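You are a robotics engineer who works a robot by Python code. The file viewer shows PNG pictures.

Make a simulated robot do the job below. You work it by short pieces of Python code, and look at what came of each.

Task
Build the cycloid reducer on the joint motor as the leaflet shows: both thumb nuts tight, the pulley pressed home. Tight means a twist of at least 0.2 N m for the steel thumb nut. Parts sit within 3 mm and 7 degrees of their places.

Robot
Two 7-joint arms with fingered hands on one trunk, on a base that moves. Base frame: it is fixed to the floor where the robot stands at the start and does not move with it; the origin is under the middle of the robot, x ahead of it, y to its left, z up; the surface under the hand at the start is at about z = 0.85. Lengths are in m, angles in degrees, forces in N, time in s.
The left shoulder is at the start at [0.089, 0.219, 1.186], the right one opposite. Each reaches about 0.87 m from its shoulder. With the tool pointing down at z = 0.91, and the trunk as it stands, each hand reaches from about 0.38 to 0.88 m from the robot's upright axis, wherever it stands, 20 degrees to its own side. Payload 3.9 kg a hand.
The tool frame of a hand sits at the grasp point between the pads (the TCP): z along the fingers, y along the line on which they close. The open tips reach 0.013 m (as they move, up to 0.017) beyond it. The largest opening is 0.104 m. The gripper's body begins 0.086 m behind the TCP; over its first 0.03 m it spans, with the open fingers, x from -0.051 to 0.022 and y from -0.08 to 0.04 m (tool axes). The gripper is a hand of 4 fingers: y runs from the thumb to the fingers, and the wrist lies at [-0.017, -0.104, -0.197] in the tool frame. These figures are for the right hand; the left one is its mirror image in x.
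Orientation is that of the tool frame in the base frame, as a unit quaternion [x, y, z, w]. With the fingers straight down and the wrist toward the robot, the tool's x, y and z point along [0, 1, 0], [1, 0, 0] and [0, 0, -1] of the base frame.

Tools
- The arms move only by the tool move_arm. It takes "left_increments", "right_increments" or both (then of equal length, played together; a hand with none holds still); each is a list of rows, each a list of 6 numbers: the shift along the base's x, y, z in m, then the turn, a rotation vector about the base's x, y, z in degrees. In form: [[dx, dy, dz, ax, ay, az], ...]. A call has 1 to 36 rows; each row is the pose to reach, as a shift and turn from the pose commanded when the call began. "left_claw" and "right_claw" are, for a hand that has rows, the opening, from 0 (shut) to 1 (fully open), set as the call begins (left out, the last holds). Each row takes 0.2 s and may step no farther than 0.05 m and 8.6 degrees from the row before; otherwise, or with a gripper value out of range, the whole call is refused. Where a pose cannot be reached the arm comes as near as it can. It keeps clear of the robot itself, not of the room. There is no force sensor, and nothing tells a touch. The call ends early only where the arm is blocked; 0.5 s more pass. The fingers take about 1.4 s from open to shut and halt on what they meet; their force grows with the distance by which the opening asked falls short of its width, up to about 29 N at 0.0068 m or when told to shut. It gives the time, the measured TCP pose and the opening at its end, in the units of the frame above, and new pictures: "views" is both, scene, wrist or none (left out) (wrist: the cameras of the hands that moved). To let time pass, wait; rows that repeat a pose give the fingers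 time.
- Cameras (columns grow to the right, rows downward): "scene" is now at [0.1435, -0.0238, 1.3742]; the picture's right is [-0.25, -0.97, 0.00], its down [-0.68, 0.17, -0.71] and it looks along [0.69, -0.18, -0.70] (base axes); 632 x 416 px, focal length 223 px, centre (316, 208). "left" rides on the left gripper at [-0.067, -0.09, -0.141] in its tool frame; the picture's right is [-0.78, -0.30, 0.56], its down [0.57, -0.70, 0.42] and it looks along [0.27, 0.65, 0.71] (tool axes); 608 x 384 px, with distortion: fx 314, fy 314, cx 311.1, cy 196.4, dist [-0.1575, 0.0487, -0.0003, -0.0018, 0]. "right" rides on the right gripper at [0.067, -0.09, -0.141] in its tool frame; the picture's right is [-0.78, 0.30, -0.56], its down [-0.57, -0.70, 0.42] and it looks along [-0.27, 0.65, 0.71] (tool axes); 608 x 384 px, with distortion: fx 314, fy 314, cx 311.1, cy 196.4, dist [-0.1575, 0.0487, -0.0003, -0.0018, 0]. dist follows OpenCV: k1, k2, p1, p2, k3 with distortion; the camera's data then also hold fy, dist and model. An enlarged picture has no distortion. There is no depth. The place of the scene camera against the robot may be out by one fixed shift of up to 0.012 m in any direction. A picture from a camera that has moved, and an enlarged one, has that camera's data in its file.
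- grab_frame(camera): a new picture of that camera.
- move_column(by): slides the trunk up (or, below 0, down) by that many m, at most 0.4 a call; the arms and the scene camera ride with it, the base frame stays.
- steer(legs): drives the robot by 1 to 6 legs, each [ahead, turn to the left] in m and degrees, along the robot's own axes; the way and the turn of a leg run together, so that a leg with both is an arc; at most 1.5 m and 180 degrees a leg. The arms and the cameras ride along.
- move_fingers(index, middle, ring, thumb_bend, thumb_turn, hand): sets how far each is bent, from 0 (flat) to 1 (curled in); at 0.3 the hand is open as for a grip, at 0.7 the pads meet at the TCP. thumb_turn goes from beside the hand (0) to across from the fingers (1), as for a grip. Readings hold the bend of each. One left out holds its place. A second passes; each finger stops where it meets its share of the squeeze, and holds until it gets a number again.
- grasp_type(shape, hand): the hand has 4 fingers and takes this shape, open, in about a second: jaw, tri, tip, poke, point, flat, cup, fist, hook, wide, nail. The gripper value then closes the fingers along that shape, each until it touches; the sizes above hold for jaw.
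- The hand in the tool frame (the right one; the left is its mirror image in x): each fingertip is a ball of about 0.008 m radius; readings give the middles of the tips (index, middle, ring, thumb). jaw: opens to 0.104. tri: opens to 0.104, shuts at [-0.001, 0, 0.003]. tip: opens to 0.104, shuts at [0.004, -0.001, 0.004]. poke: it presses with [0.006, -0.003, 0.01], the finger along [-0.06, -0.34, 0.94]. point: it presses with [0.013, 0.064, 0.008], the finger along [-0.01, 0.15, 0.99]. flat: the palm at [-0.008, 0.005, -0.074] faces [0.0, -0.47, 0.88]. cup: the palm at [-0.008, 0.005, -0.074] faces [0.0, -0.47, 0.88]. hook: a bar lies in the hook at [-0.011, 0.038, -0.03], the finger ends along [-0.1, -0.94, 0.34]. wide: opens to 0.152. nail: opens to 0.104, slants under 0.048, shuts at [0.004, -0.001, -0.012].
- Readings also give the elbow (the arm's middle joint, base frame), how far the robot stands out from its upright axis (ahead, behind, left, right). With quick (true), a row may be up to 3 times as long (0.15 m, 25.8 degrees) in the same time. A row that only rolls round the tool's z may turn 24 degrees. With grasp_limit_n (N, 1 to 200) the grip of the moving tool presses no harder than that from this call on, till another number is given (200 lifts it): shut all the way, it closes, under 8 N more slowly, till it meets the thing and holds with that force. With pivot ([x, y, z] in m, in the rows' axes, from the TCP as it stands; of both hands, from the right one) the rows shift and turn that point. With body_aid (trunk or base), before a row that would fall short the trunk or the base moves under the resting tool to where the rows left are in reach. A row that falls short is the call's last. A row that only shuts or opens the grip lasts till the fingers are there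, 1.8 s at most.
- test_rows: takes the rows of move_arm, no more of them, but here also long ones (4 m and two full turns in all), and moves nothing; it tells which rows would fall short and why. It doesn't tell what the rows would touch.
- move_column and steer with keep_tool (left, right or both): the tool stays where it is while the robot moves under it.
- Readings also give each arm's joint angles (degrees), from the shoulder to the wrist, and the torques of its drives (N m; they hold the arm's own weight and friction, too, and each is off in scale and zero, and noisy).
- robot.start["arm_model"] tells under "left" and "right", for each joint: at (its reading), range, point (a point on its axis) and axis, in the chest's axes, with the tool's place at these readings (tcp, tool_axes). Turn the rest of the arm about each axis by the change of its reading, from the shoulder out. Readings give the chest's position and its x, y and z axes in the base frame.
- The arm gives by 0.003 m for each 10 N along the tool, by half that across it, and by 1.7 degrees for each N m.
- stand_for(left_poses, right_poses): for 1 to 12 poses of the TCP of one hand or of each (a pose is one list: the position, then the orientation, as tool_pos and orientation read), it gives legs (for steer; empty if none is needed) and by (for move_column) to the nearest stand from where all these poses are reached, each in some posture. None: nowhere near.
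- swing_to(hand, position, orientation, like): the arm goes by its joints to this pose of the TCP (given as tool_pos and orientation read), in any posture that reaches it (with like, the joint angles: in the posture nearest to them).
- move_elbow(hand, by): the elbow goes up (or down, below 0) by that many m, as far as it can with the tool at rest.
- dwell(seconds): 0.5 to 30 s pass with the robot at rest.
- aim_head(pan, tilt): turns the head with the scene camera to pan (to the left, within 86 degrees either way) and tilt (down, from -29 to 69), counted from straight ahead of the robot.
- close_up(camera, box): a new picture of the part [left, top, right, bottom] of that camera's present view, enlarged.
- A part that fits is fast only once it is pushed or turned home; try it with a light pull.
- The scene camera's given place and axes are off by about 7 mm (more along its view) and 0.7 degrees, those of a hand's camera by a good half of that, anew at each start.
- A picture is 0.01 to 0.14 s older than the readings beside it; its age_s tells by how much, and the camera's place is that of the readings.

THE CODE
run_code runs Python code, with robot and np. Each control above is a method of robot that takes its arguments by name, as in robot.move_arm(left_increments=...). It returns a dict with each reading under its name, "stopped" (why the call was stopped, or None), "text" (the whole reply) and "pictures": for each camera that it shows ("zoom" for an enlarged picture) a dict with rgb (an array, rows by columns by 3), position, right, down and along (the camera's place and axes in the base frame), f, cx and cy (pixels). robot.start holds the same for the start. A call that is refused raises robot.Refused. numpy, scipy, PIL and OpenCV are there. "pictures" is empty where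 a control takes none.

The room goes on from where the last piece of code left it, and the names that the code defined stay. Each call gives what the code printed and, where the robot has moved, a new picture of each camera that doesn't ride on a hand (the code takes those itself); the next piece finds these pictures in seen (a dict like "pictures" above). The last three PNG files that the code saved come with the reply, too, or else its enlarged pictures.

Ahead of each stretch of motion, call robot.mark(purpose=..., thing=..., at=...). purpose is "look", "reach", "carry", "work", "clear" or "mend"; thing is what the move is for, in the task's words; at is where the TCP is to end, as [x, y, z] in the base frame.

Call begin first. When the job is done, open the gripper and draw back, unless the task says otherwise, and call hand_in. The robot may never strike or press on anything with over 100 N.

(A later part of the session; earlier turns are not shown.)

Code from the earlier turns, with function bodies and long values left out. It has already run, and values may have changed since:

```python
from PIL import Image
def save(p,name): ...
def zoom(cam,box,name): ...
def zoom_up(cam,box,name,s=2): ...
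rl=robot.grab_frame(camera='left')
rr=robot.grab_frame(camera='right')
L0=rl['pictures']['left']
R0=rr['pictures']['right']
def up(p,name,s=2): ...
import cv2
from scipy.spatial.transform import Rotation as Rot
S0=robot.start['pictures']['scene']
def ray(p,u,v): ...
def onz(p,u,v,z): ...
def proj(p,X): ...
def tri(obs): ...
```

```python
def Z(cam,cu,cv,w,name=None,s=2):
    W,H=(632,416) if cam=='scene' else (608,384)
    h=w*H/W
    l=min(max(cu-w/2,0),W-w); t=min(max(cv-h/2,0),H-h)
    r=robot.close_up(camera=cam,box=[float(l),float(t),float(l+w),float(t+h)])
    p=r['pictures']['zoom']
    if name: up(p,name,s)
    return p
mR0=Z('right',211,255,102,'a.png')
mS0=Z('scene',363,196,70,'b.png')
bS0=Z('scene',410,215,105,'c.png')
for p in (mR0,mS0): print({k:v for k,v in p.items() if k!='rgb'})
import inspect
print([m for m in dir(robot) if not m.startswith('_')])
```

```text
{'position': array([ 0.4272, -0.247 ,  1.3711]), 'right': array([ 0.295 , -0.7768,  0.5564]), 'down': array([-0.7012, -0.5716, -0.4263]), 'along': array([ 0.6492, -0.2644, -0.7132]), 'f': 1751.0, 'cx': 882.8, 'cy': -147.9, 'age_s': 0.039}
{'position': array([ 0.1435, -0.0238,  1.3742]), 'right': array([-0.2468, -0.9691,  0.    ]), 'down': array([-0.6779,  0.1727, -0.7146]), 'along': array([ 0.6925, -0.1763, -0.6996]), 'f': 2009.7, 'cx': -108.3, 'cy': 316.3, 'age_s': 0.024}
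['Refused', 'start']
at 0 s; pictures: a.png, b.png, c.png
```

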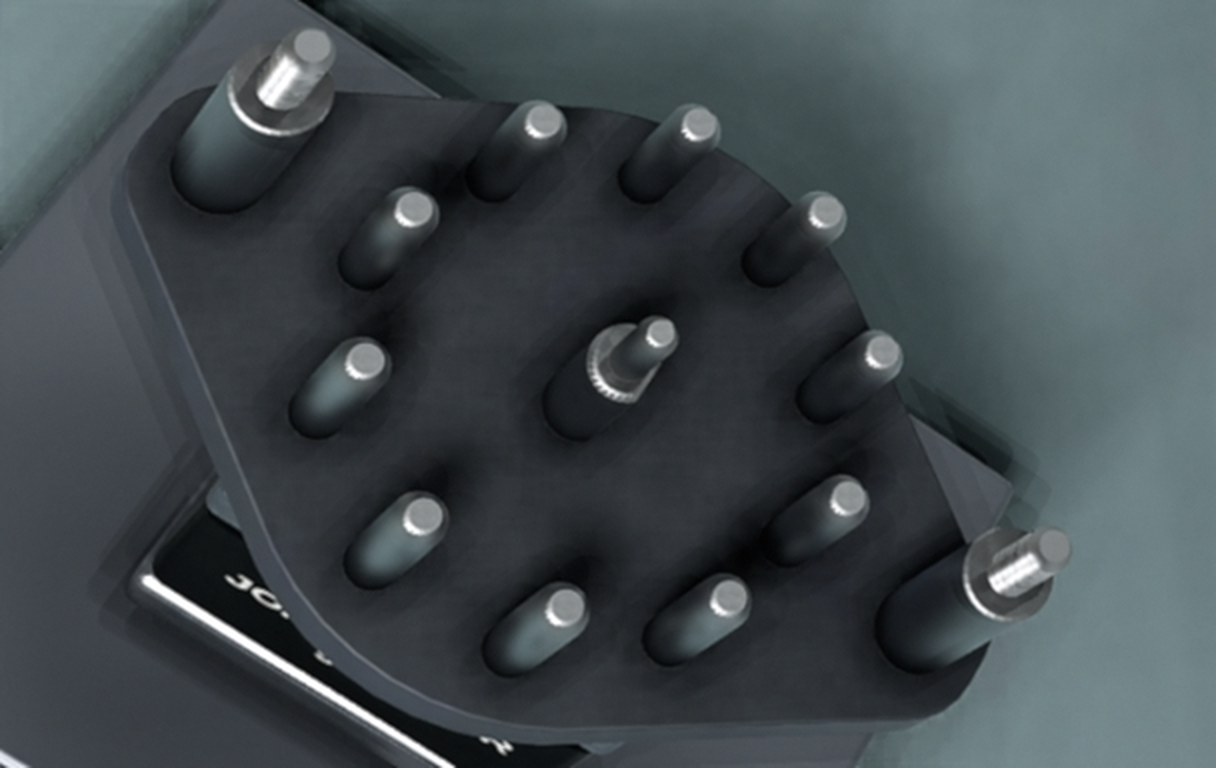

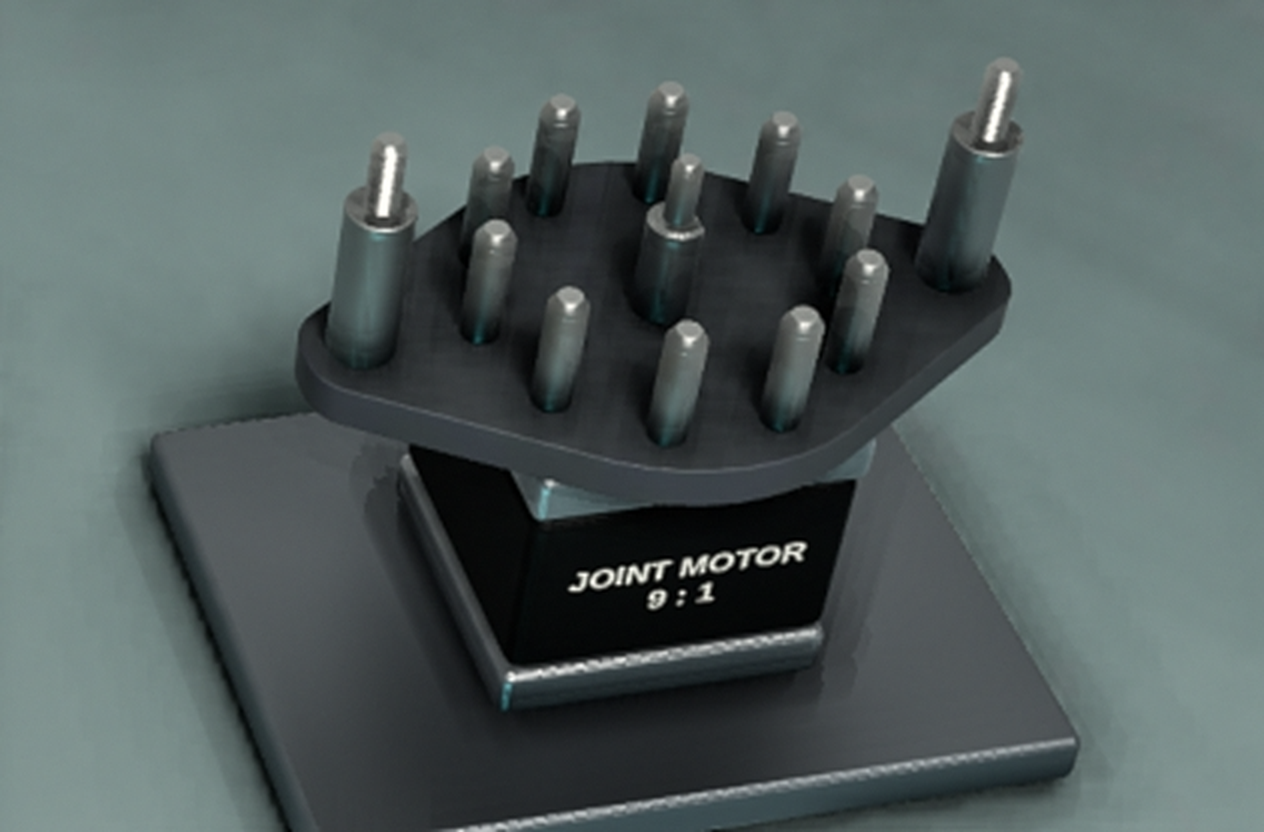

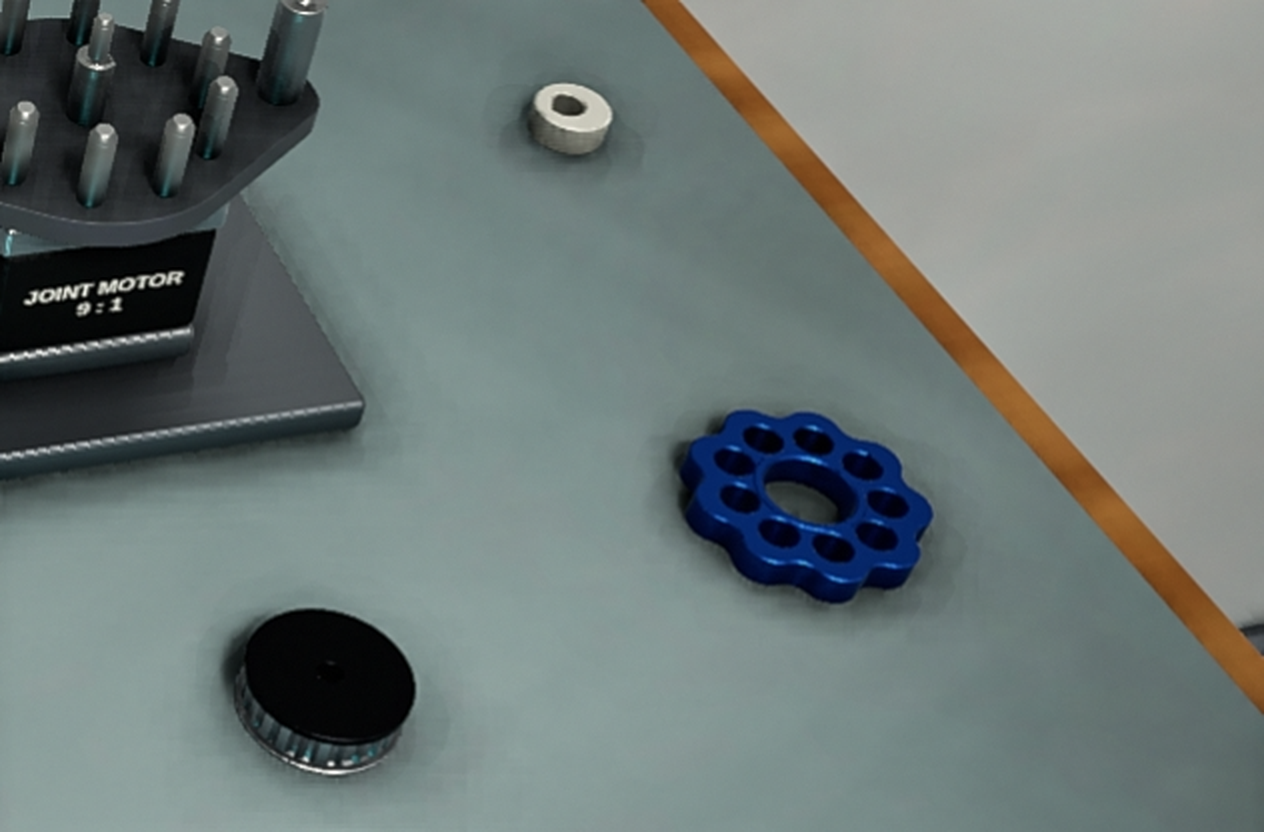

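```python
def ortho(p,x0,x1,y0,y1,z,res):
    xs=np.arange(x1,x0,-res); ys=np.arange(y1,y0,-res)
    X,Y=np.meshgrid(xs,ys,indexing='ij')
    P=np.stack([X.ravel(),Y.ravel(),np.full(X.size,z)],1)
    uv=proj(p,P).astype(np.float32)
    d=P-np.array(p['position']); zz=d@np.array(p['along'])
    bad=(zz<=0)|(np.linalg.norm(d,axis=1)>2.2*np.abs(zz))
    uv[bad]=-10
    return cv2.remap(np.ascontiguousarray(p['rgb']),uv[:,0].reshape(X.shape),uv[:,1].reshape(X.shape),cv2.INTER_CUBIC)
ims=[]
for p in (L0,R0):
    im=ortho(p,0.4,0.95,-0.6,0.65,0.86,0.001)
    for x in np.arange(0.5,0.95,0.1): cv2.line(im,(0,int((0.95-x)*1000)),(1250,int((0.95-x)*1000)),(255,0,0),1); cv2.putText(im,'%.1f'%x,(2,int((0.95-x)*1000)-2),0,0.5,(255,255,0))
    for y in np.arange(-0.5,0.65,0.1): cv2.line(im,(int((0.65-y)*1000),0),(int((0.65-y)*1000),550),(255,0,0),1); cv2.putText(im,'%.1f'%y,(int((0.65-y)*1000)+2,12),0,0.5,(255,255,0))
    ims.append(im)
Image.fromarray(np.vstack(ims)).save('a.png')
Z('scene',500,330,264,'b.png'); Z('scene',250,360,264,'c.png')
def U(uv): return (np.array(uv,float)+0.5)/2-0.5
pr=U([(413,209),(543,121),(699,125),(825,212),(883,351),(849,496),(730,596),(566,606),(423,516),(366,359),(660,333),(313,47),(1052,547)])
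ps=U([(496,227),(493,153),(561,102),(670,89),(782,119),(859,182),(869,257),(803,313),(688,328),(569,294),(687,160),(388,139),(1004,65)])
T=[]
for a,b in zip(pr,ps):
    X,e=tri([(mR0,*a),(mS0,*b)]); T.append(X); print(X,e)
T=np.array(T); c=T[:10].mean(0); print(c,np.linalg.norm(T[:10]-c,axis=1),np.linalg.norm(T[11]-T[12]))
```

```text
[ 0.6071 -0.2635  0.9662] [3.3, 3.3]
[ 0.625  -0.2702  0.9665] [3.4, 3.4]
[ 0.6353 -0.2862  0.9666] [3.3, 3.3]
[ 0.6342 -0.3052  0.9668] [3.1, 3.1]
[ 0.6226 -0.3203  0.9664] [3.0, 3.0]
[ 0.6043 -0.3254  0.9662] [2.8, 2.8]
[ 0.5865 -0.3189  0.9658] [2.7, 2.7]
[ 0.5761 -0.3029  0.9657] [2.9, 2.9]
[ 0.5769 -0.2837  0.9658] [3.0, 3.0]
[ 0.5891 -0.2688  0.9658] [3.2, 3.2]
[ 0.6057 -0.2945  0.9752] [3.1, 3.1]
[ 0.6085 -0.2435  0.9865] [3.5, 3.5]
[ 0.6024 -0.3454  0.9876] [2.7, 2.7]
[ 0.6057 -0.2945  0.9662] [0.031  0.0311 0.0308 0.0304 0.0308 0.031  0.031  0.0308 0.0308 0.0306] 0.10211211790857039
at 0 s; pictures: a.png, b.png, c.png
```

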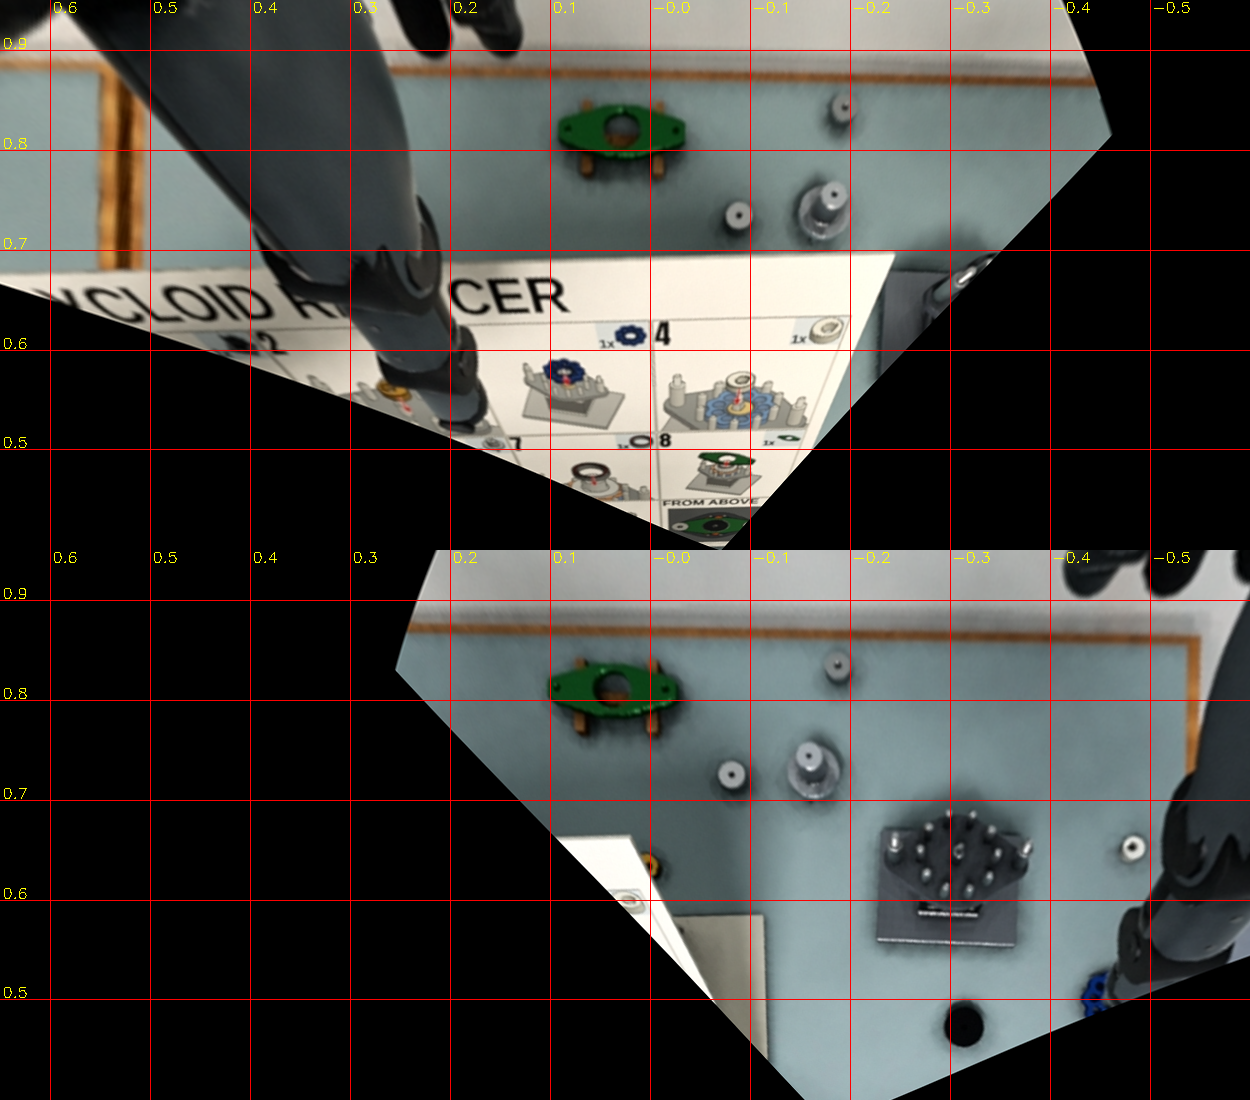

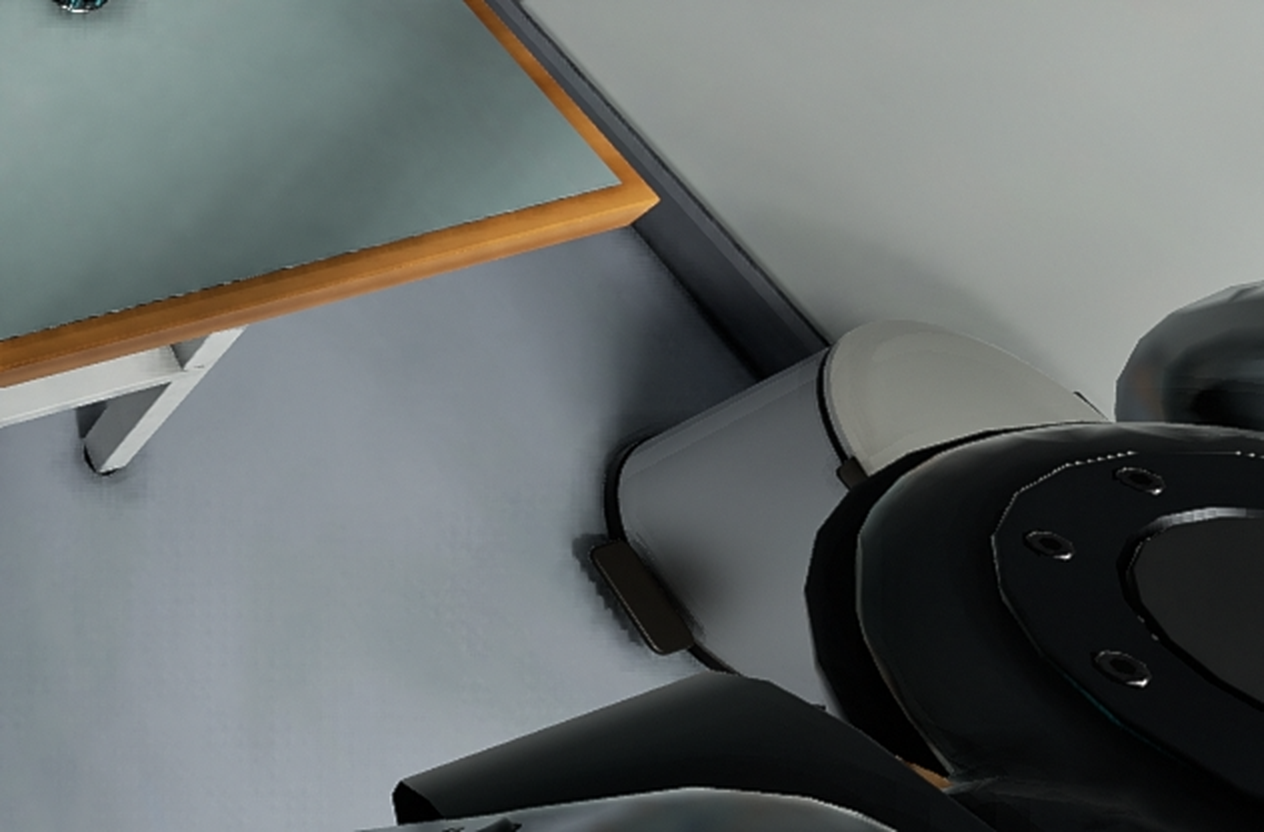

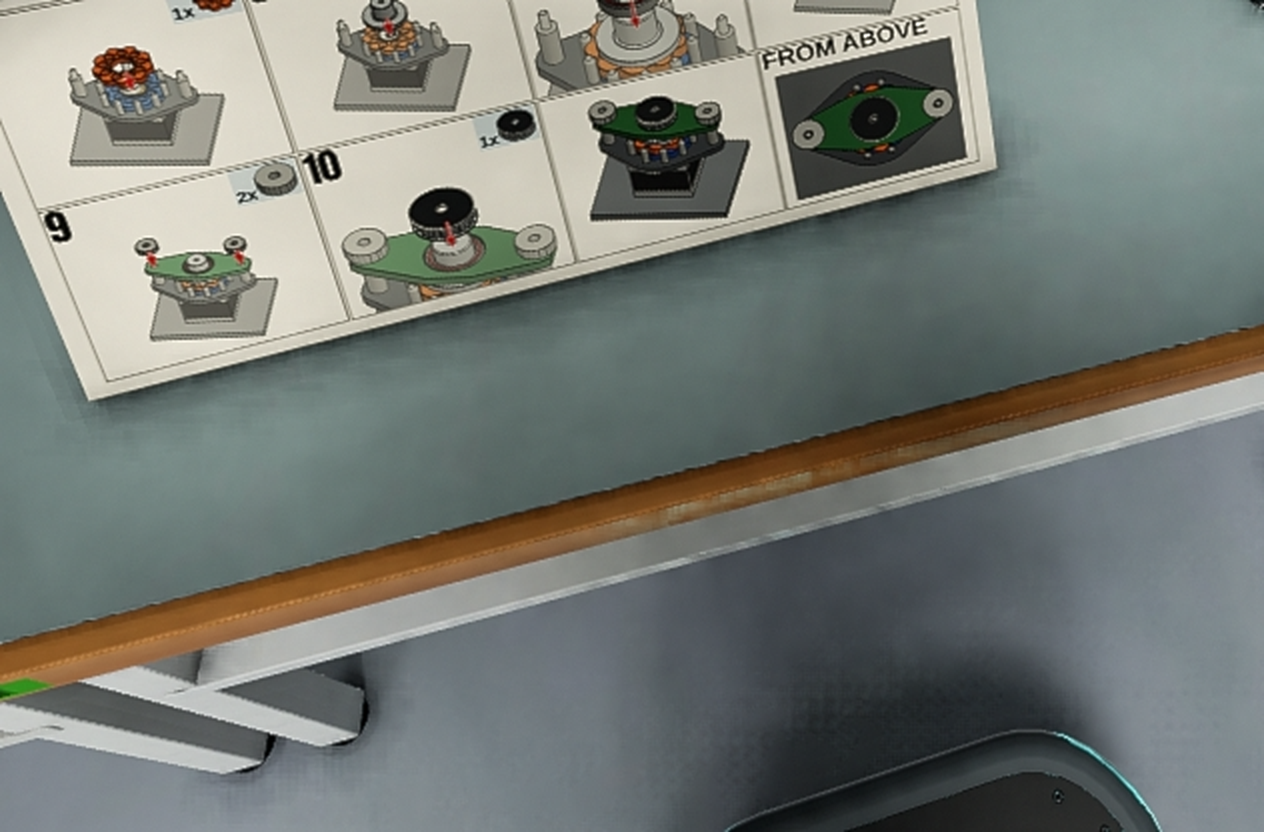

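```python
AM=robot.start['arm_model']
def rotm(a,t):
    a=np.array(a,float); a/=np.linalg.norm(a); K=np.array([[0,-a[2],a[1]],[a[2],0,-a[0]],[-a[1],a[0],0]])
    return np.eye(3)+np.sin(t)*K+(1-np.cos(t))*K@K
def fk(hand,q,chest=(np.array([0.0007,0.0007,1.1715]),np.eye(3))):
    m=AM[hand]; R=chest[1].copy(); t=np.array(chest[0],float); pts=[]; axs=[]
    for i in range(7):
        p=np.array(m['point'][i]); a=np.array(m['axis'][i])
        pts.append(R@p+t); axs.append(R@a/np.linalg.norm(a))
        Ri=rotm(a,np.radians(q[i]-m['at'][i]))
        t=t+R@(p-Ri@p); R=R@Ri
    return R@np.array(m['tcp'])+t, R@np.array(m['tool_axes']).T, np.array(pts), np.array(axs)
def ik(hand,P,Rt,q0,chest=(np.array([0.0007,0.0007,1.1715]),np.eye(3)),it=80):
    rg=np.array(AM[hand]['range']); q=np.array(q0,float)
    for k in range(it):
        p,R,pts,axs=fk(hand,q,chest)
        e=np.r_[P-p,0.3*Rot.from_matrix(Rt@R.T).as_rotvec()]
        if np.linalg.norm(e)<1e-5: break
        J=np.vstack([np.cross(axs,p-pts).T,0.3*axs.T])
        free=np.ones(7,bool)
        for _ in range(3):
            Jf=J*free; dq=np.degrees(Jf.T@np.linalg.solve(Jf@Jf.T+1e-4*np.eye(6),e))
            hit=((q<=rg[:,0]+1e-6)&(dq<0))|((q>=rg[:,1]-1e-6)&(dq>0))
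            if not hit.any(): break
            free&=~hit
        dq*=min(1,12/np.abs(dq).max()); q=np.clip(q+dq,rg[:,0],rg[:,1])
    return q,np.linalg.norm(e)
R_DOWN=np.array([[0,1,0],[1,0,0],[0,0,-1.]]).T
def Rz(d): return rotm([0,0,1],np.radians(d))
def Ryaw(d): return Rz(d)@R_DOWN
def chest_at(x,y,h,dz=0): return (np.array([x,y,1.1715+dz]),Rz(h))
# leaflet as a point cloud
lf=np.array([[0.409+(0.548-0.409)*s,y,0.85+(1.125-0.85)*s] for s in np.linspace(0,1,30) for y in np.linspace(-0.117,0.315,44)])
def segd(Pts,a,b):
    d=b-a; s=np.clip((Pts-a)@d/(d@d),0,1); return np.linalg.norm(Pts-(a+s[:,None]*d),axis=1).min()
CAMR=np.array([0.067,-0.09,-0.141])
def clear(hand,q,chest):
    p,R,pts,axs=fk(hand,q,chest); w=pts[5]
    cam=p+R@(CAMR*[1 if hand=='right' else -1,1,1])
    return dict(fore=segd(lf,pts[3],w),upper=segd(lf,pts[1],pts[3]),hand=segd(lf,w,p+R@[-0.01,0,-0.07]),cam=np.linalg.norm(lf-cam,axis=1).min())
rng=np.random.default_rng(0)
def sols(hand,P,Rt,chest,n=25):
    rg=np.array(AM[hand]['range']); out=[]
    for k in range(n):
        q0=np.array(AM[hand]['at'])+rng.normal(0,35,7)*(k>0); q0=np.clip(q0,rg[:,0],rg[:,1])
        q,e=ik(hand,np.array(P),Rt,q0,chest)
        if e<1e-3: out.append(q)
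    return out
for base in [(0,0,0,0),(0.1,0,0,0),(0.1,-0.15,0,0),(0.08,-0.2,15,0)]:
  ch=chest_at(*base)
  for yaw in (45,70,90,110):
    ss=sols('right',[0.635,0.0,0.865],Ryaw(yaw),ch,10)
    if not ss: print(base,yaw,'none'); continue
    cs=[clear('right',q,ch) for q in ss]
    i=int(np.argmax([c['fore'] for c in cs]))
    print(base,yaw,len(ss),'first',np.round(ss[0]),round(cs[0]['fore'],3),'best',{k:round(v,3) for k,v in cs[i].items()},fk('right',ss[i],ch)[2][3])
```

```text
(0, 0, 0, 0) 45 10 first [ 55.  37. -59.  92.  55. -55.  18.] 0.017 best {'fore': np.float64(0.018), 'upper': np.float64(0.284), 'hand': np.float64(0.051), 'cam': np.float64(0.032)} [ 0.3318 -0.3416  1.0812]
(0, 0, 0, 0) 70 6 first [ 57.  34. -54.  82.  77. -59. -21.] 0.047 best {'fore': np.float64(0.048), 'upper': np.float64(0.275), 'hand': np.float64(0.089), 'cam': np.float64(0.048)} [ 0.35   -0.3296  1.1201]
(0, 0, 0, 0) 90 8 first [ 61.  28. -50.  69.  90. -70. -50.] 0.056 best {'fore': np.float64(0.058), 'upper': np.float64(0.241), 'hand': np.float64(0.121), 'cam': np.float64(0.072)} [ 0.3588 -0.2956  1.108 ]
(0, 0, 0, 0) 110 5 first [ 68.  19. -48.  50.  96. -83. -75.] 0.043 best {'fore': np.float64(0.044), 'upper': np.float64(0.197), 'hand': np.float64(0.152), 'cam': np.float64(0.103)} [ 0.3707 -0.2401  1.1155]
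(0.1, 0, 0, 0) 45 10 first [ 46.  46. -61. 115.  43. -59.  32.] 0.03 best {'fore': np.float64(0.031), 'upper': np.float64(0.284), 'hand': np.float64(0.051), 'cam': np.float64(0.032)} [ 0.3921 -0.3869  1.0594]
(0.1, 0, 0, 0) 70 9 first [ 47.  45. -55. 109.  67. -58.  -5.] 0.065 best {'fore': np.float64(0.065), 'upper': np.float64(0.276), 'hand': np.float64(0.089), 'cam': np.float64(0.048)} [ 0.3936 -0.378   1.0503]
(0.1, 0, 0, 0) 90 6 first [ 50.  41. -52. 101.  83. -66. -33.] 0.085 best {'fore': np.float64(0.085), 'upper': np.float64(0.267), 'hand': np.float64(0.121), 'cam': np.float64(0.072)} [ 0.4202 -0.3692  1.0916]
(0.1, 0, 0, 0) 110 6 first [ 53.  35. -50.  90.  93. -77. -56.] 0.092 best {'fore': np.float64(0.092), 'upper': np.float64(0.226), 'hand': np.float64(0.152), 'cam': np.float64(0.103)} [ 0.4245 -0.3288  1.0529]
(0.1, -0.15, 0, 0) 45 7 first [ 61.  24. -73.  97.  40. -60.  45.] 0.038 best {'fore': np.float64(0.038), 'upper': np.float64(0.307), 'hand': np.float64(0.051), 'cam': np.float64(0.032)} [ 0.4596 -0.417   1.0897]
(0.1, -0.15, 0, 0) 70 6 first [ 62.  24. -67.  93.  61. -55.   8.] 0.074 best {'fore': np.float64(0.074), 'upper': np.float64(0.303), 'hand': np.float64(0.089), 'cam': np.float64(0.048)} [ 0.4486 -0.4144  1.0614]
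(0.1, -0.15, 0, 0) 90 7 first [ 63.  21. -63.  84.  79. -59. -23.] 0.097 best {'fore': np.float64(0.097), 'upper': np.float64(0.285), 'hand': np.float64(0.121), 'cam': np.float64(0.072)} [ 0.4535 -0.3964  1.0669]
(0.1, -0.15, 0, 0) 110 8 first [ 66.  14. -59.  71.  91. -70. -51.] 0.105 best {'fore': np.float64(0.105), 'upper': np.float64(0.253), 'hand': np.float64(0.152), 'cam': np.float64(0.103)} [ 0.4607 -0.363   1.0811]
(0.08, -0.2, 15, 0) 45 7 first [ 56.  34. -67. 100.  36. -63.  50.] 0.042 best {'fore': np.float64(0.043), 'upper': np.float64(0.31), 'hand': np.float64(0.051), 'cam': np.float64(0.032)} [ 0.4863 -0.4257  1.0672]
(0.08, -0.2, 15, 0) 70 8 first [ 55.  35. -62.  97.  56. -56.  15.] 0.079 best {'fore': np.float64(0.079), 'upper': np.float64(0.313), 'hand': np.float64(0.089), 'cam': np.float64(0.048)} [ 0.4803 -0.4291  1.0551]
(0.08, -0.2, 15, 0) 90 8 first [ 57.  33. -58.  90.  75. -58. -16.] 0.104 best {'fore': np.float64(0.104), 'upper': np.float64(0.301), 'hand': np.float64(0.121), 'cam': np.float64(0.072)} [ 0.4873 -0.4166  1.0669]
(0.08, -0.2, 15, 0) 110 6 first [ 60.  27. -54.  78.  88. -68. -44.] 0.117 best {'fore': np.float64(0.117), 'upper': np.float64(0.269), 'hand': np.float64(0.152), 'cam': np.float64(0.103)} [ 0.4883 -0.3845  1.0662]
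at 0 s; pictures: none, as the robot has not moved
```

```python
def yawrange(hand,P,ch,q0):
    q00,e=ik(hand,np.array(P),Ryaw(0),q0,ch)
    out=[]
    for s in (-1,1):
        q=q00.copy(); y=0
        while abs(y)<250:
            q2,e=ik(hand,np.array(P),Ryaw(y+5*s),q,ch)
            if e>1e-3 or np.abs(q2-q).max()>30: break
            q=q2; y+=5*s
        out.append((y,np.round(q)))
    return out
for base in [(0,0,0,0),(0.1,0,0,0),(0.1,0,0,0.1),(0.1,0,0,-0.1),(0.1,-0.1,0,0)]:
    ch=chest_at(*base)
    for P in ([0.608,-0.2435,0.99],[0.602,-0.345,0.99]):
        print(base,P,yawrange('right',P,ch,AM['right']['at']))
print(onz(S0,339,395,0.25),onz(S0,339,395,0.35))
r=robot.test_rows(right_increments=[[0.09,0.02,-0.22,0,0,0],[0.09,0.02,-0.22,0,0,90],[0.09,0.02,-0.22,0,0,150]]); print(r['text'])
r=robot.test_rows(right_increments=[[0.09,0.02,-0.22,0,0,0],[0.09,0.02,-0.22,0,0,-90],[0.09,0.02,-0.22,0,0,-150]]); print(r['text']); print(r.keys())
```

```text
(0, 0, 0, 0) [0.608, -0.2435, 0.99] [(-155, array([ 113.,   25., -144.,   51.,  155., -103.,  172.])), (205, array([  98.,   40., -101.,   58.,  120., -115., -172.]))]
(0, 0, 0, 0) [0.602, -0.345, 0.99] [(-165, array([ 108.,   36., -143.,   48.,  149., -105.,  172.])), (185, array([  98.,   44., -114.,   46.,  132., -113., -172.]))]
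(0.1, 0, 0, 0) [0.608, -0.2435, 0.99] [(-105, array([  88.,   67.,  -85.,  116.,   92., -115.,  171.])), (230, array([  92.,   63.,  -88.,  105.,  107., -115., -170.]))]
(0.1, 0, 0, 0) [0.602, -0.345, 0.99] [(-120, array([  84.,   78.,  -84.,  113.,   92., -115.,  170.])), (215, array([  89.,   74.,  -89.,  101.,  107., -115., -171.]))]
(0.1, 0, 0, 0.1) [0.608, -0.2435, 0.99] [(-105, array([  67.,   60.,  -77.,  113.,   75., -115.,  172.])), (230, array([  71.,   57.,  -77.,  103.,   91., -115., -169.]))]
(0.1, 0, 0, 0.1) [0.602, -0.345, 0.99] [(-120, array([  58.,   70.,  -68.,  109.,   76., -115.,  171.])), (215, array([  64.,   68.,  -71.,   99.,   92., -115., -170.]))]
(0.1, 0, 0, -0.1) [0.608, -0.2435, 0.99] [(-145, array([ 142.,   39., -147.,   90.,  152.,  -97.,  172.])), (220, array([ 117.,   62., -106.,   97.,  127., -115., -170.]))]
(0.1, 0, 0, -0.1) [0.602, -0.345, 0.99] [(-145, array([ 137.,   60., -142.,   95.,  134., -102.,  172.])), (205, array([ 120.,   71., -116.,   93.,  127., -115., -171.]))]
(0.1, -0.1, 0, 0) [0.608, -0.2435, 0.99] [(-135, array([ 136.,   21., -143.,   89.,  158.,  -84.,  172.])), (245, array([  95.,   49.,  -87.,  105.,  106., -115., -172.]))]
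(0.1, -0.1, 0, 0) [0.602, -0.345, 0.99] [(-105, array([  88.,   67.,  -84.,  118.,   92., -115.,  171.])), (230, array([  92.,   64.,  -87.,  107.,  107., -115., -170.]))]
[ 0.2278 -0.1374  0.25  ] [ 0.2203 -0.1273  0.35  ]
every row is in reach
right fingertips at the last pose, as now bent (base frame): [[0.551, -0.276, 1.007], [0.561, -0.256, 1.006], [0.574, -0.235, 1.01], [0.66, -0.325, 1.009]]
every row is in reach
right fingertips at the last pose, as now bent (base frame): [[0.563, -0.335, 1.007], [0.55, -0.316, 1.006], [0.539, -0.294, 1.01], [0.66, -0.265, 1.009]]
dict_keys(['stopped', 'text', 'every row is in reach', 'right fingertips at the last pose, as now bent (base frame)', 'pictures'])
at 0 s; pictures: scene
```

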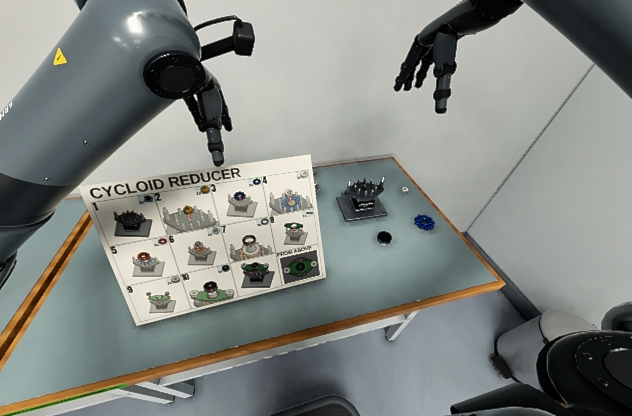

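```python
last=dict(robot.start)
def brief(r,hand='right'):
    print('t',r.get('time'),'stopped',r.get('stopped'))
    for k in ('tool_pos','orientation','grip_width','shape','bend','fingertips','joint angles','joint torques','elbow'):
        if hand+'_'+k in r: print(' ',hand,k,r[hand+'_'+k])
    print('  chest',r.get('chest position'),'base',r.get('robot x, y, heading'))
robot.mark(purpose='reach',thing='gold cam (step up to the bench)',at=[0.618,-0.315,1.229])
r=robot.steer(legs=[[0.1,0]]); last=r
print(r['text'])
L1=robot.grab_frame(camera='left')['pictures']['left']; R1=robot.grab_frame(camera='right')['pictures']['right']
up(L1,'a.png'); up(R1,'b.png')
```

```text
time: 1.8
left_tool_pos: [0.6308, 0.052, 1.176]
left_orientation: [0.706, 0.709, 0.0, 0.0]
left_grip_width: 0.1038
left_shape: jaw
left_bend: [0.3, 0.3, 0.3, 0.3, 0.98]
left_fingertips: [[-0.012, 0.0582, 0.0034], [0.0112, 0.0596, 0.0048], [0.0346, 0.0598, -0.001], [0.0, -0.0603, 0.0009]]
left_joint angles: [71.2, 40.7, -35.1, 119.3, 55.6, -115.2, 69.8]
left_joint torques: [16.32, 5.65, 7.62, 1.54, -1.45, 0.35, -0.14]
left_elbow: [0.4515, 0.3388, 1.1539]
right_tool_pos: [0.6173, -0.3147, 1.2314]
right_orientation: [0.706, 0.709, 0.0, 0.001]
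right_grip_width: 0.1037
right_shape: jaw
right_bend: [0.3, 0.3, 0.3, 0.3, 0.98]
right_fingertips: [[0.0117, 0.0595, 0.0031], [-0.0117, 0.0599, 0.0041], [-0.0354, 0.0596, -0.0006], [-0.0003, -0.0604, 0.0016]]
right_joint angles: [49.7, 90.8, -10.0, 118.8, 88.4, -92.1, 42.5]
right_joint torques: [8.86, 8.48, 7.6, -1.55, -0.98, 0.7, 0.06]
right_elbow: [0.2721, -0.4941, 1.2292]
trunk travel left (down, up): [-0.625, 0.315]
robot x, y, heading: [0.095, -0.0002, 0.2]
stands out: [0.609, 0.235, 0.407, 0.564]
chest position: [0.0987, -0.0001, 1.1721]
chest axes: [[1.0, 0.0032, 0.0009], [-0.0032, 1.0, 0.0001], [-0.0009, -0.0001, 1.0]]
head pan, tilt: [-14.3, 44.4]
at 2 s; pictures: scene, a.png, b.png
```

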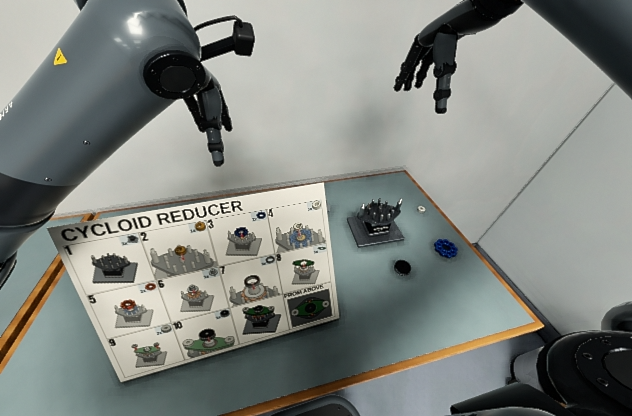

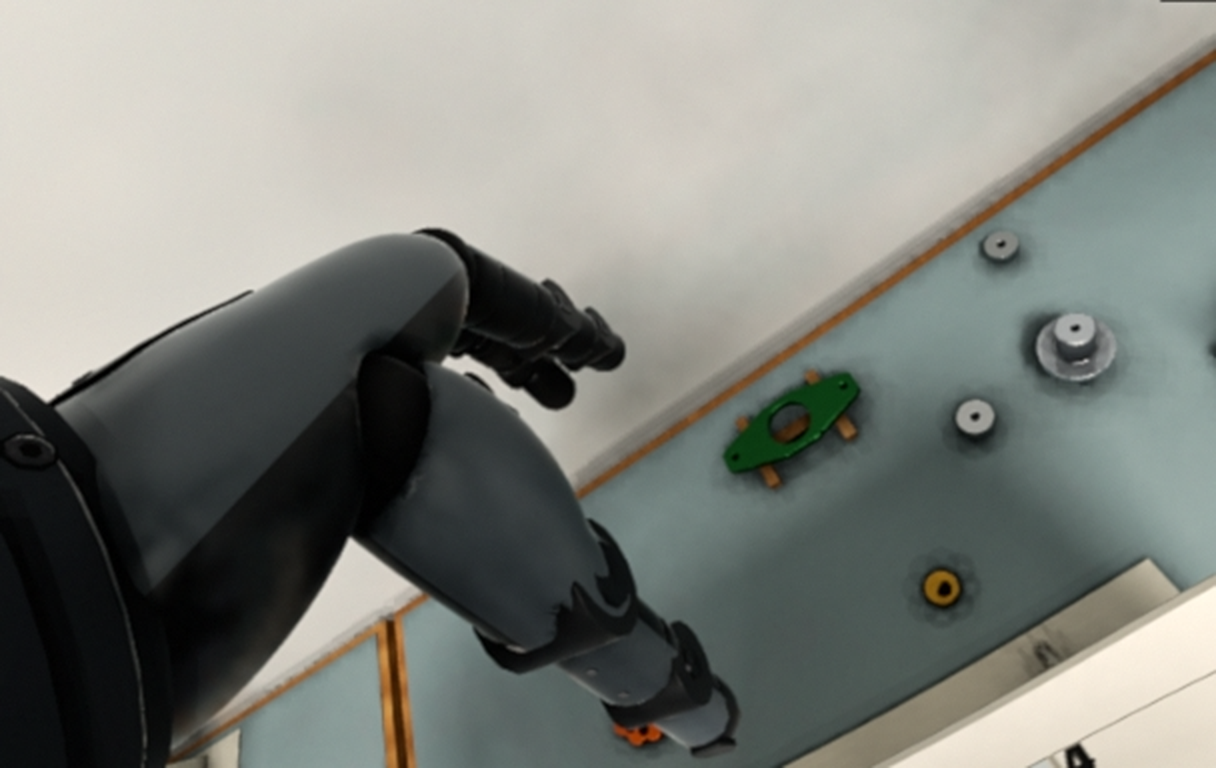

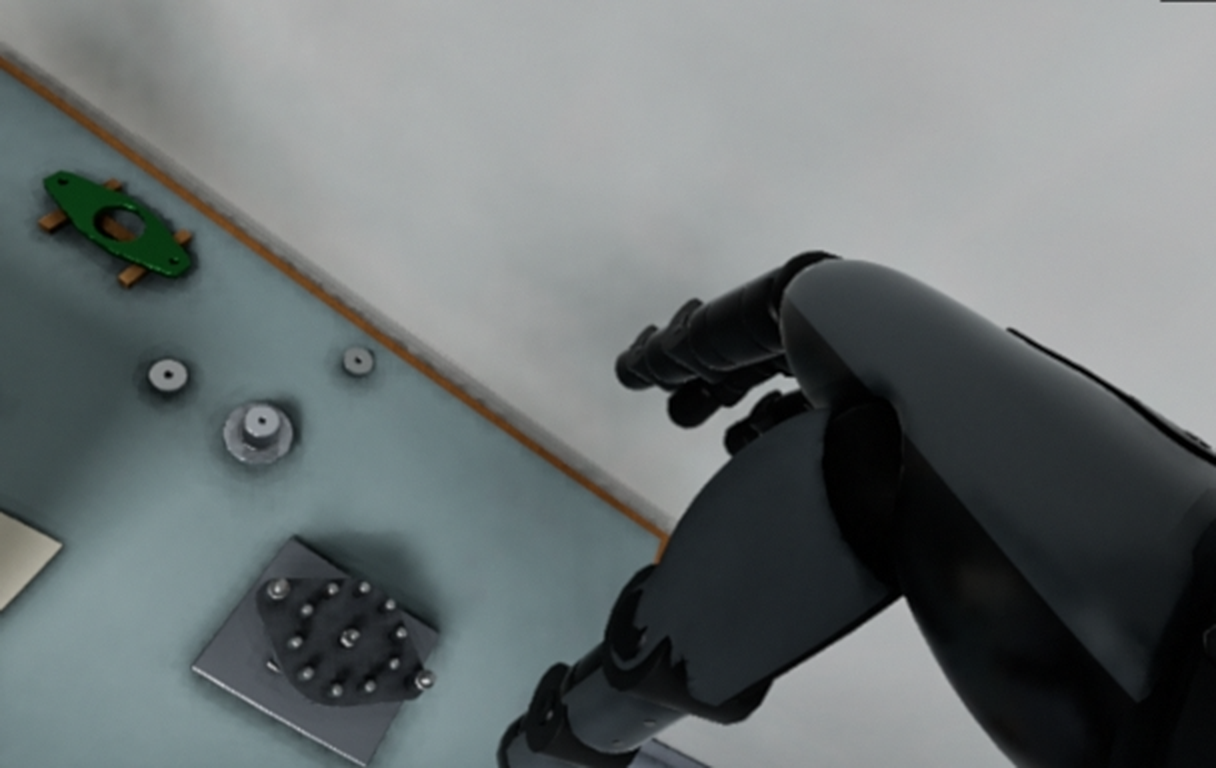

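```python
print('orange',onz(L1,319,362,0.858),'gold',onz(L1,470.5,294,0.86), tri([(L1,470.5,294),(R0,43,151)]))
print('foot',onz(L1,573,279,0.853),onz(L1,393,383,0.853),'strut',onz(L1,522,325,0.853), 'top edge', [onz(L1,u,v,1.122) for u,v in ((607,289),(437,383))])
print('nutA',tri([(L0,448.5,165),(R0,124,147),(L1,487,208),(R1,84,187)]))
print('nutB',tri([(L0,462,93),(R0,206,146),(L1,500,122),(R1,179,180)]))
print('hub',tri([(L0,488.5,122.5),(R0,167,166),(L1,537,164),(R1,131,210)]))
gL1=Z('left',470,294,60,'a.png'); oL1=Z('left',300,330,170,'b.png'); mR1=Z('right',175,318,102,'c.png')
S1=seen['scene']; mS1=Z('scene',380,215,75)
print(gL1['f'],gL1['cx'],gL1['cy'])
```

```text
orange [0.6617 0.2524 0.858 ] gold [ 0.6439 -0.0004  0.86  ] (array([0.6427, 0.0008, 0.8538]), [2.7, 2.7])
foot [ 0.5978 -0.1148  0.853 ] [0.5898 0.1529 0.853 ] strut [ 0.5812 -0.0331  0.853 ] top edge [array([ 0.5543, -0.0655,  1.122 ]), array([0.5521, 0.032 , 1.122 ])]
nutA (array([ 0.7232, -0.0862,  0.8724]), [2.0, 4.1, 5.7, 3.4])
nutB (array([ 0.8319, -0.19  ,  0.8682]), [1.4, 3.4, 5.1, 3.0])
hub (array([ 0.7221, -0.1669,  0.9036]), [2.7, 4.3, 5.2, 3.7])
2681.0 -1145.5 -697.2
at 2 s; pictures: a.png, b.png, c.png
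```

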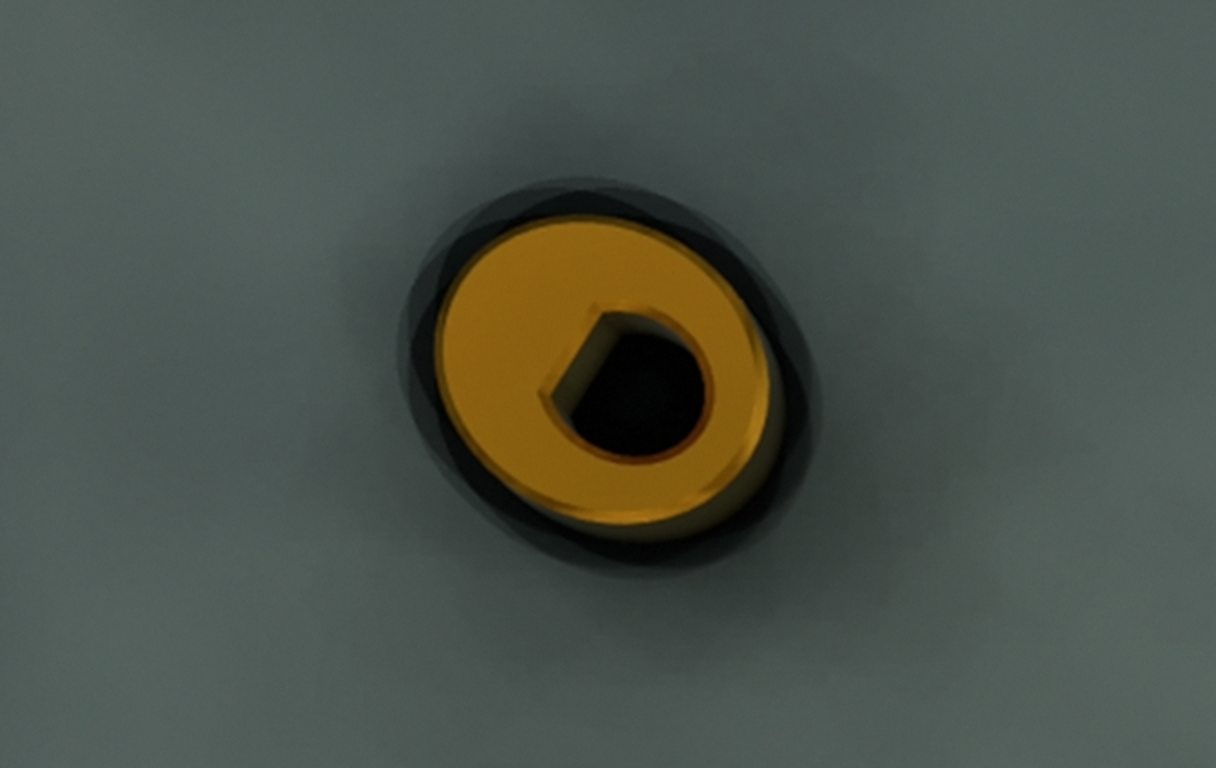

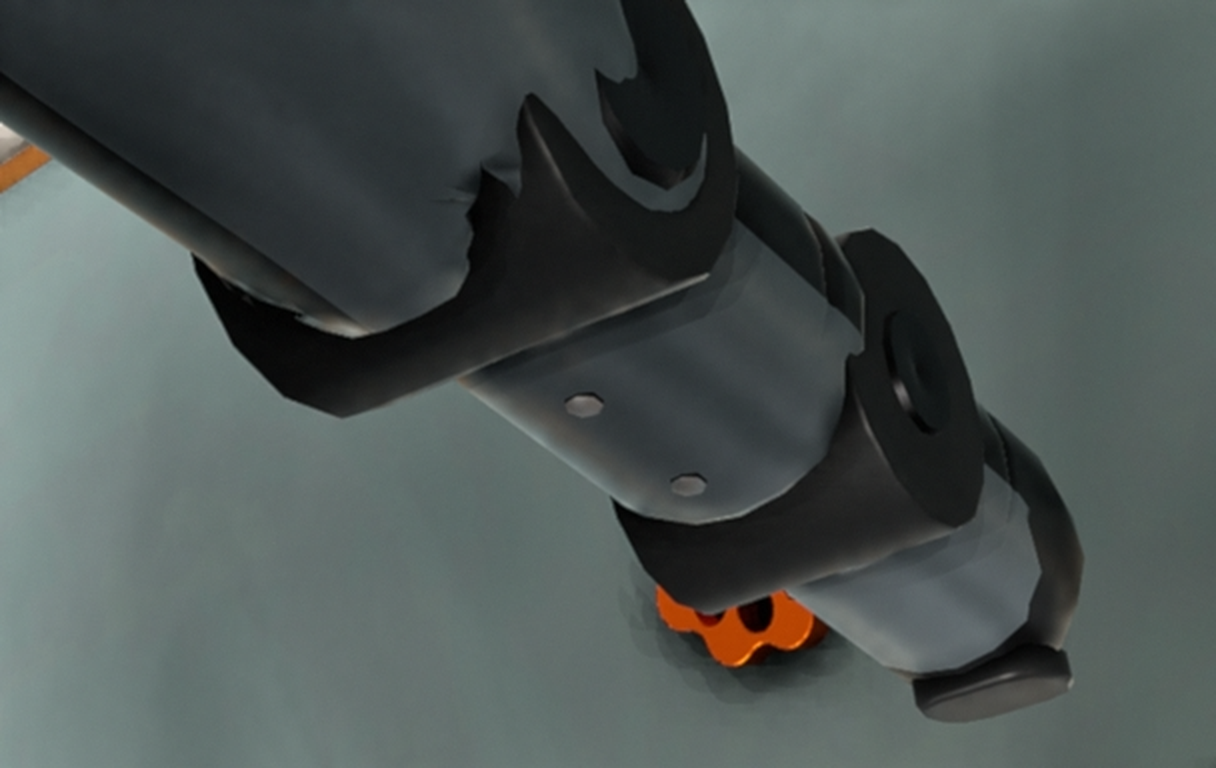

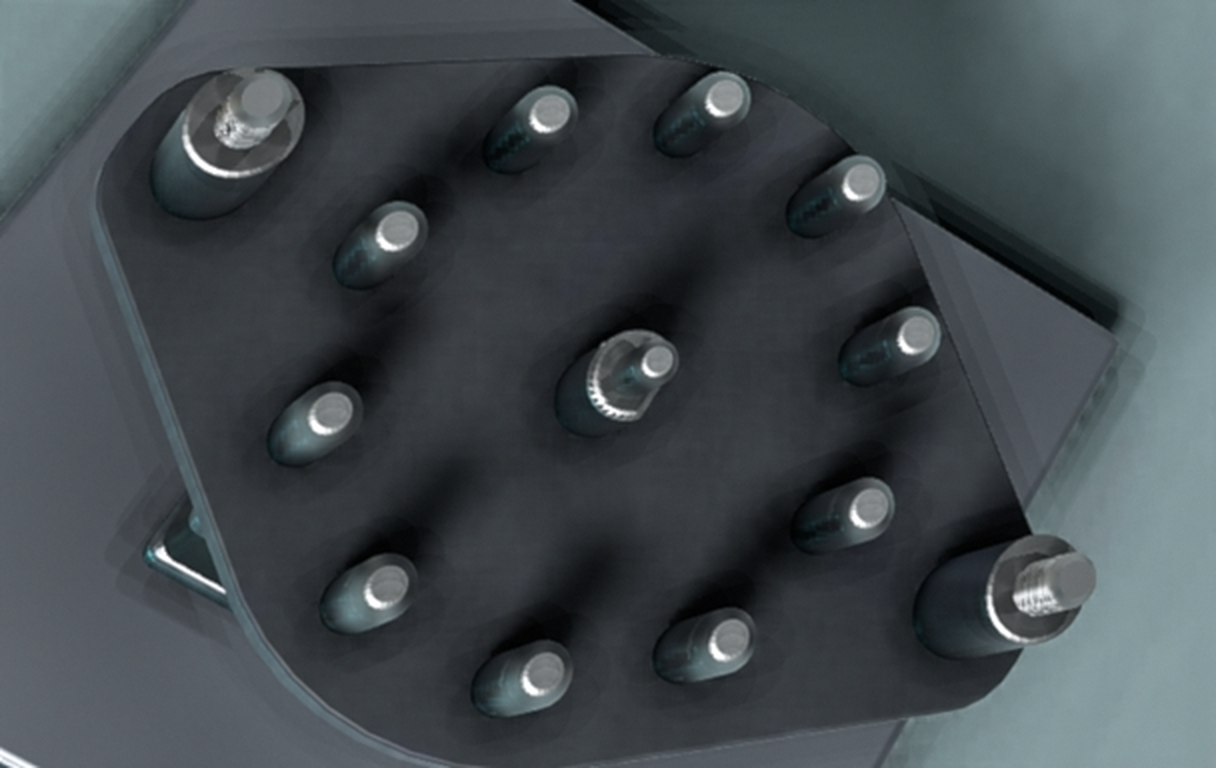

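```python
from scipy.optimize import least_squares
from scipy.ndimage import map_coordinates, gaussian_filter
pr1=U([(397,230),(550,112),(725,96),(862,179),(917,331),(869,504),(731,638),(543,674),(387,585),(330,411),(657,360),(261,97),(1070,578)])
def adj(p,d):
    """camera moved by d[:3] (base axes, m) and turned by d[3:] (rad, base axes)"""
    R=Rot.from_rotvec(d[3:6]).as_matrix(); q=dict(p)
    q['position']=np.array(p['position'])+d[:3]
    M=np.array([p['right'],p['down'],p['along']]).T; u,_,vt=np.linalg.svd(M); M=R@u@vt
    q['right'],q['down'],q['along']=M.T; return q
def motor_pts(c,yaw,Rp,D,hs,hp):
    a=np.radians(yaw-36*np.arange(10))
    P=np.stack([Rp*np.cos(a),Rp*np.sin(a),0*a],1); e=np.array([np.cos(np.radians(yaw)),np.sin(np.radians(yaw)),0])
    return np.vstack([P,[0,0,hp],D*e+[0,0,hs],-D*e+[0,0,hs]])+c
def res(x):
    M=motor_pts(x[:3],x[3],x[4],x[5],x[6],x[7]); o=[]
    for i,(p,uv) in enumerate(((mR0,pr),(mR1,pr1),(mS0,ps))):
        d=x[8+6*i:14+6*i]
        o.append(((proj(adj(p,d),M)-uv)/0.4).ravel()); o.append(d[:3]/(0.004 if i<2 else 0.008)); o.append(d[3:]/np.radians(0.4 if i<2 else 0.7))
    o.append((x[8:11]-x[14:17])/0.002); o.append((x[11:14]-x[17:20])/np.radians(0.25))
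    return np.concatenate(o)
s=least_squares(res,np.r_[0.606,-0.2945,0.966,86.5,0.031,0.051,0.021,0.009,np.zeros(18)],x_scale='jac')
print(s.x[:8],s.cost); print(s.x[8:].reshape(3,6)); print(np.sqrt(np.diag(np.linalg.inv(s.jac.T@s.jac)))[:8])
cR0=adj(mR0,s.x[8:14]); cR1=adj(mR1,s.x[14:20]); cS0=adj(mS0,s.x[20:26]); mc=s.x[:3]; myaw=s.x[3]; mx=s.x.copy()
a=onz(gL1,*U((603,314)),0.86); b=onz(gL1,*U((551,398)),0.86); t=b-a; print('flat dir',np.degrees(np.arctan2(t[1],t[0])),np.linalg.norm(t))
def circfit(P):
    A=np.c_[2*P[:,:2],np.ones(len(P))]; x=np.linalg.lstsq(A,(P[:,:2]**2).sum(1),rcond=None)[0]; r=np.sqrt(x[2]+x[0]**2+x[1]**2)
    return x[:2],r,np.abs(np.linalg.norm(P[:,:2]-x[:2],axis=1)-r).max()
def cf(p,uvs,z): return circfit(np.array([onz(p,*U(u),z) for u in uvs]))
print(cf(gL1,[(435,350),(585,214),(770,385),(625,525),(480,250),(725,278),(490,470)],0.86))
print(cf(gL1,[(705,390),(635,457),(580,437),(660,318),(690,438)],0.86))
up(mS1,'a.png')
im=ortho(cR1,mc[0]-0.012,mc[0]+0.012,mc[1]-0.012,mc[1]+0.012,mc[2]-0.002,0.00004); Image.fromarray(im).save('b.png')
```

```text
[ 0.6064 -0.2981  0.9596 87.4442  0.0313  0.0517  0.0206  0.0091] 41.588359050713024
[[-0.0002  0.0003  0.0007 -0.0013  0.0005 -0.0003]
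 [ 0.0002  0.0005  0.0013  0.0008  0.0062 -0.0016]
 [ 0.     -0.003  -0.008  -0.0103  0.0043  0.0026]]
[0.0038 0.0031 0.0069 0.2547 0.0005 0.0008 0.0003 0.0002]
flat dir 117.28344445945862 0.007335755152142907
(array([ 0.6444, -0.0006]), np.float64(0.011047798650842652), np.float64(5.525536042914718e-05))
(array([ 0.6427, -0.0015]), np.float64(0.005300959085956014), np.float64(0.00014588767587129202))
at 2 s; pictures: a.png, b.png
```

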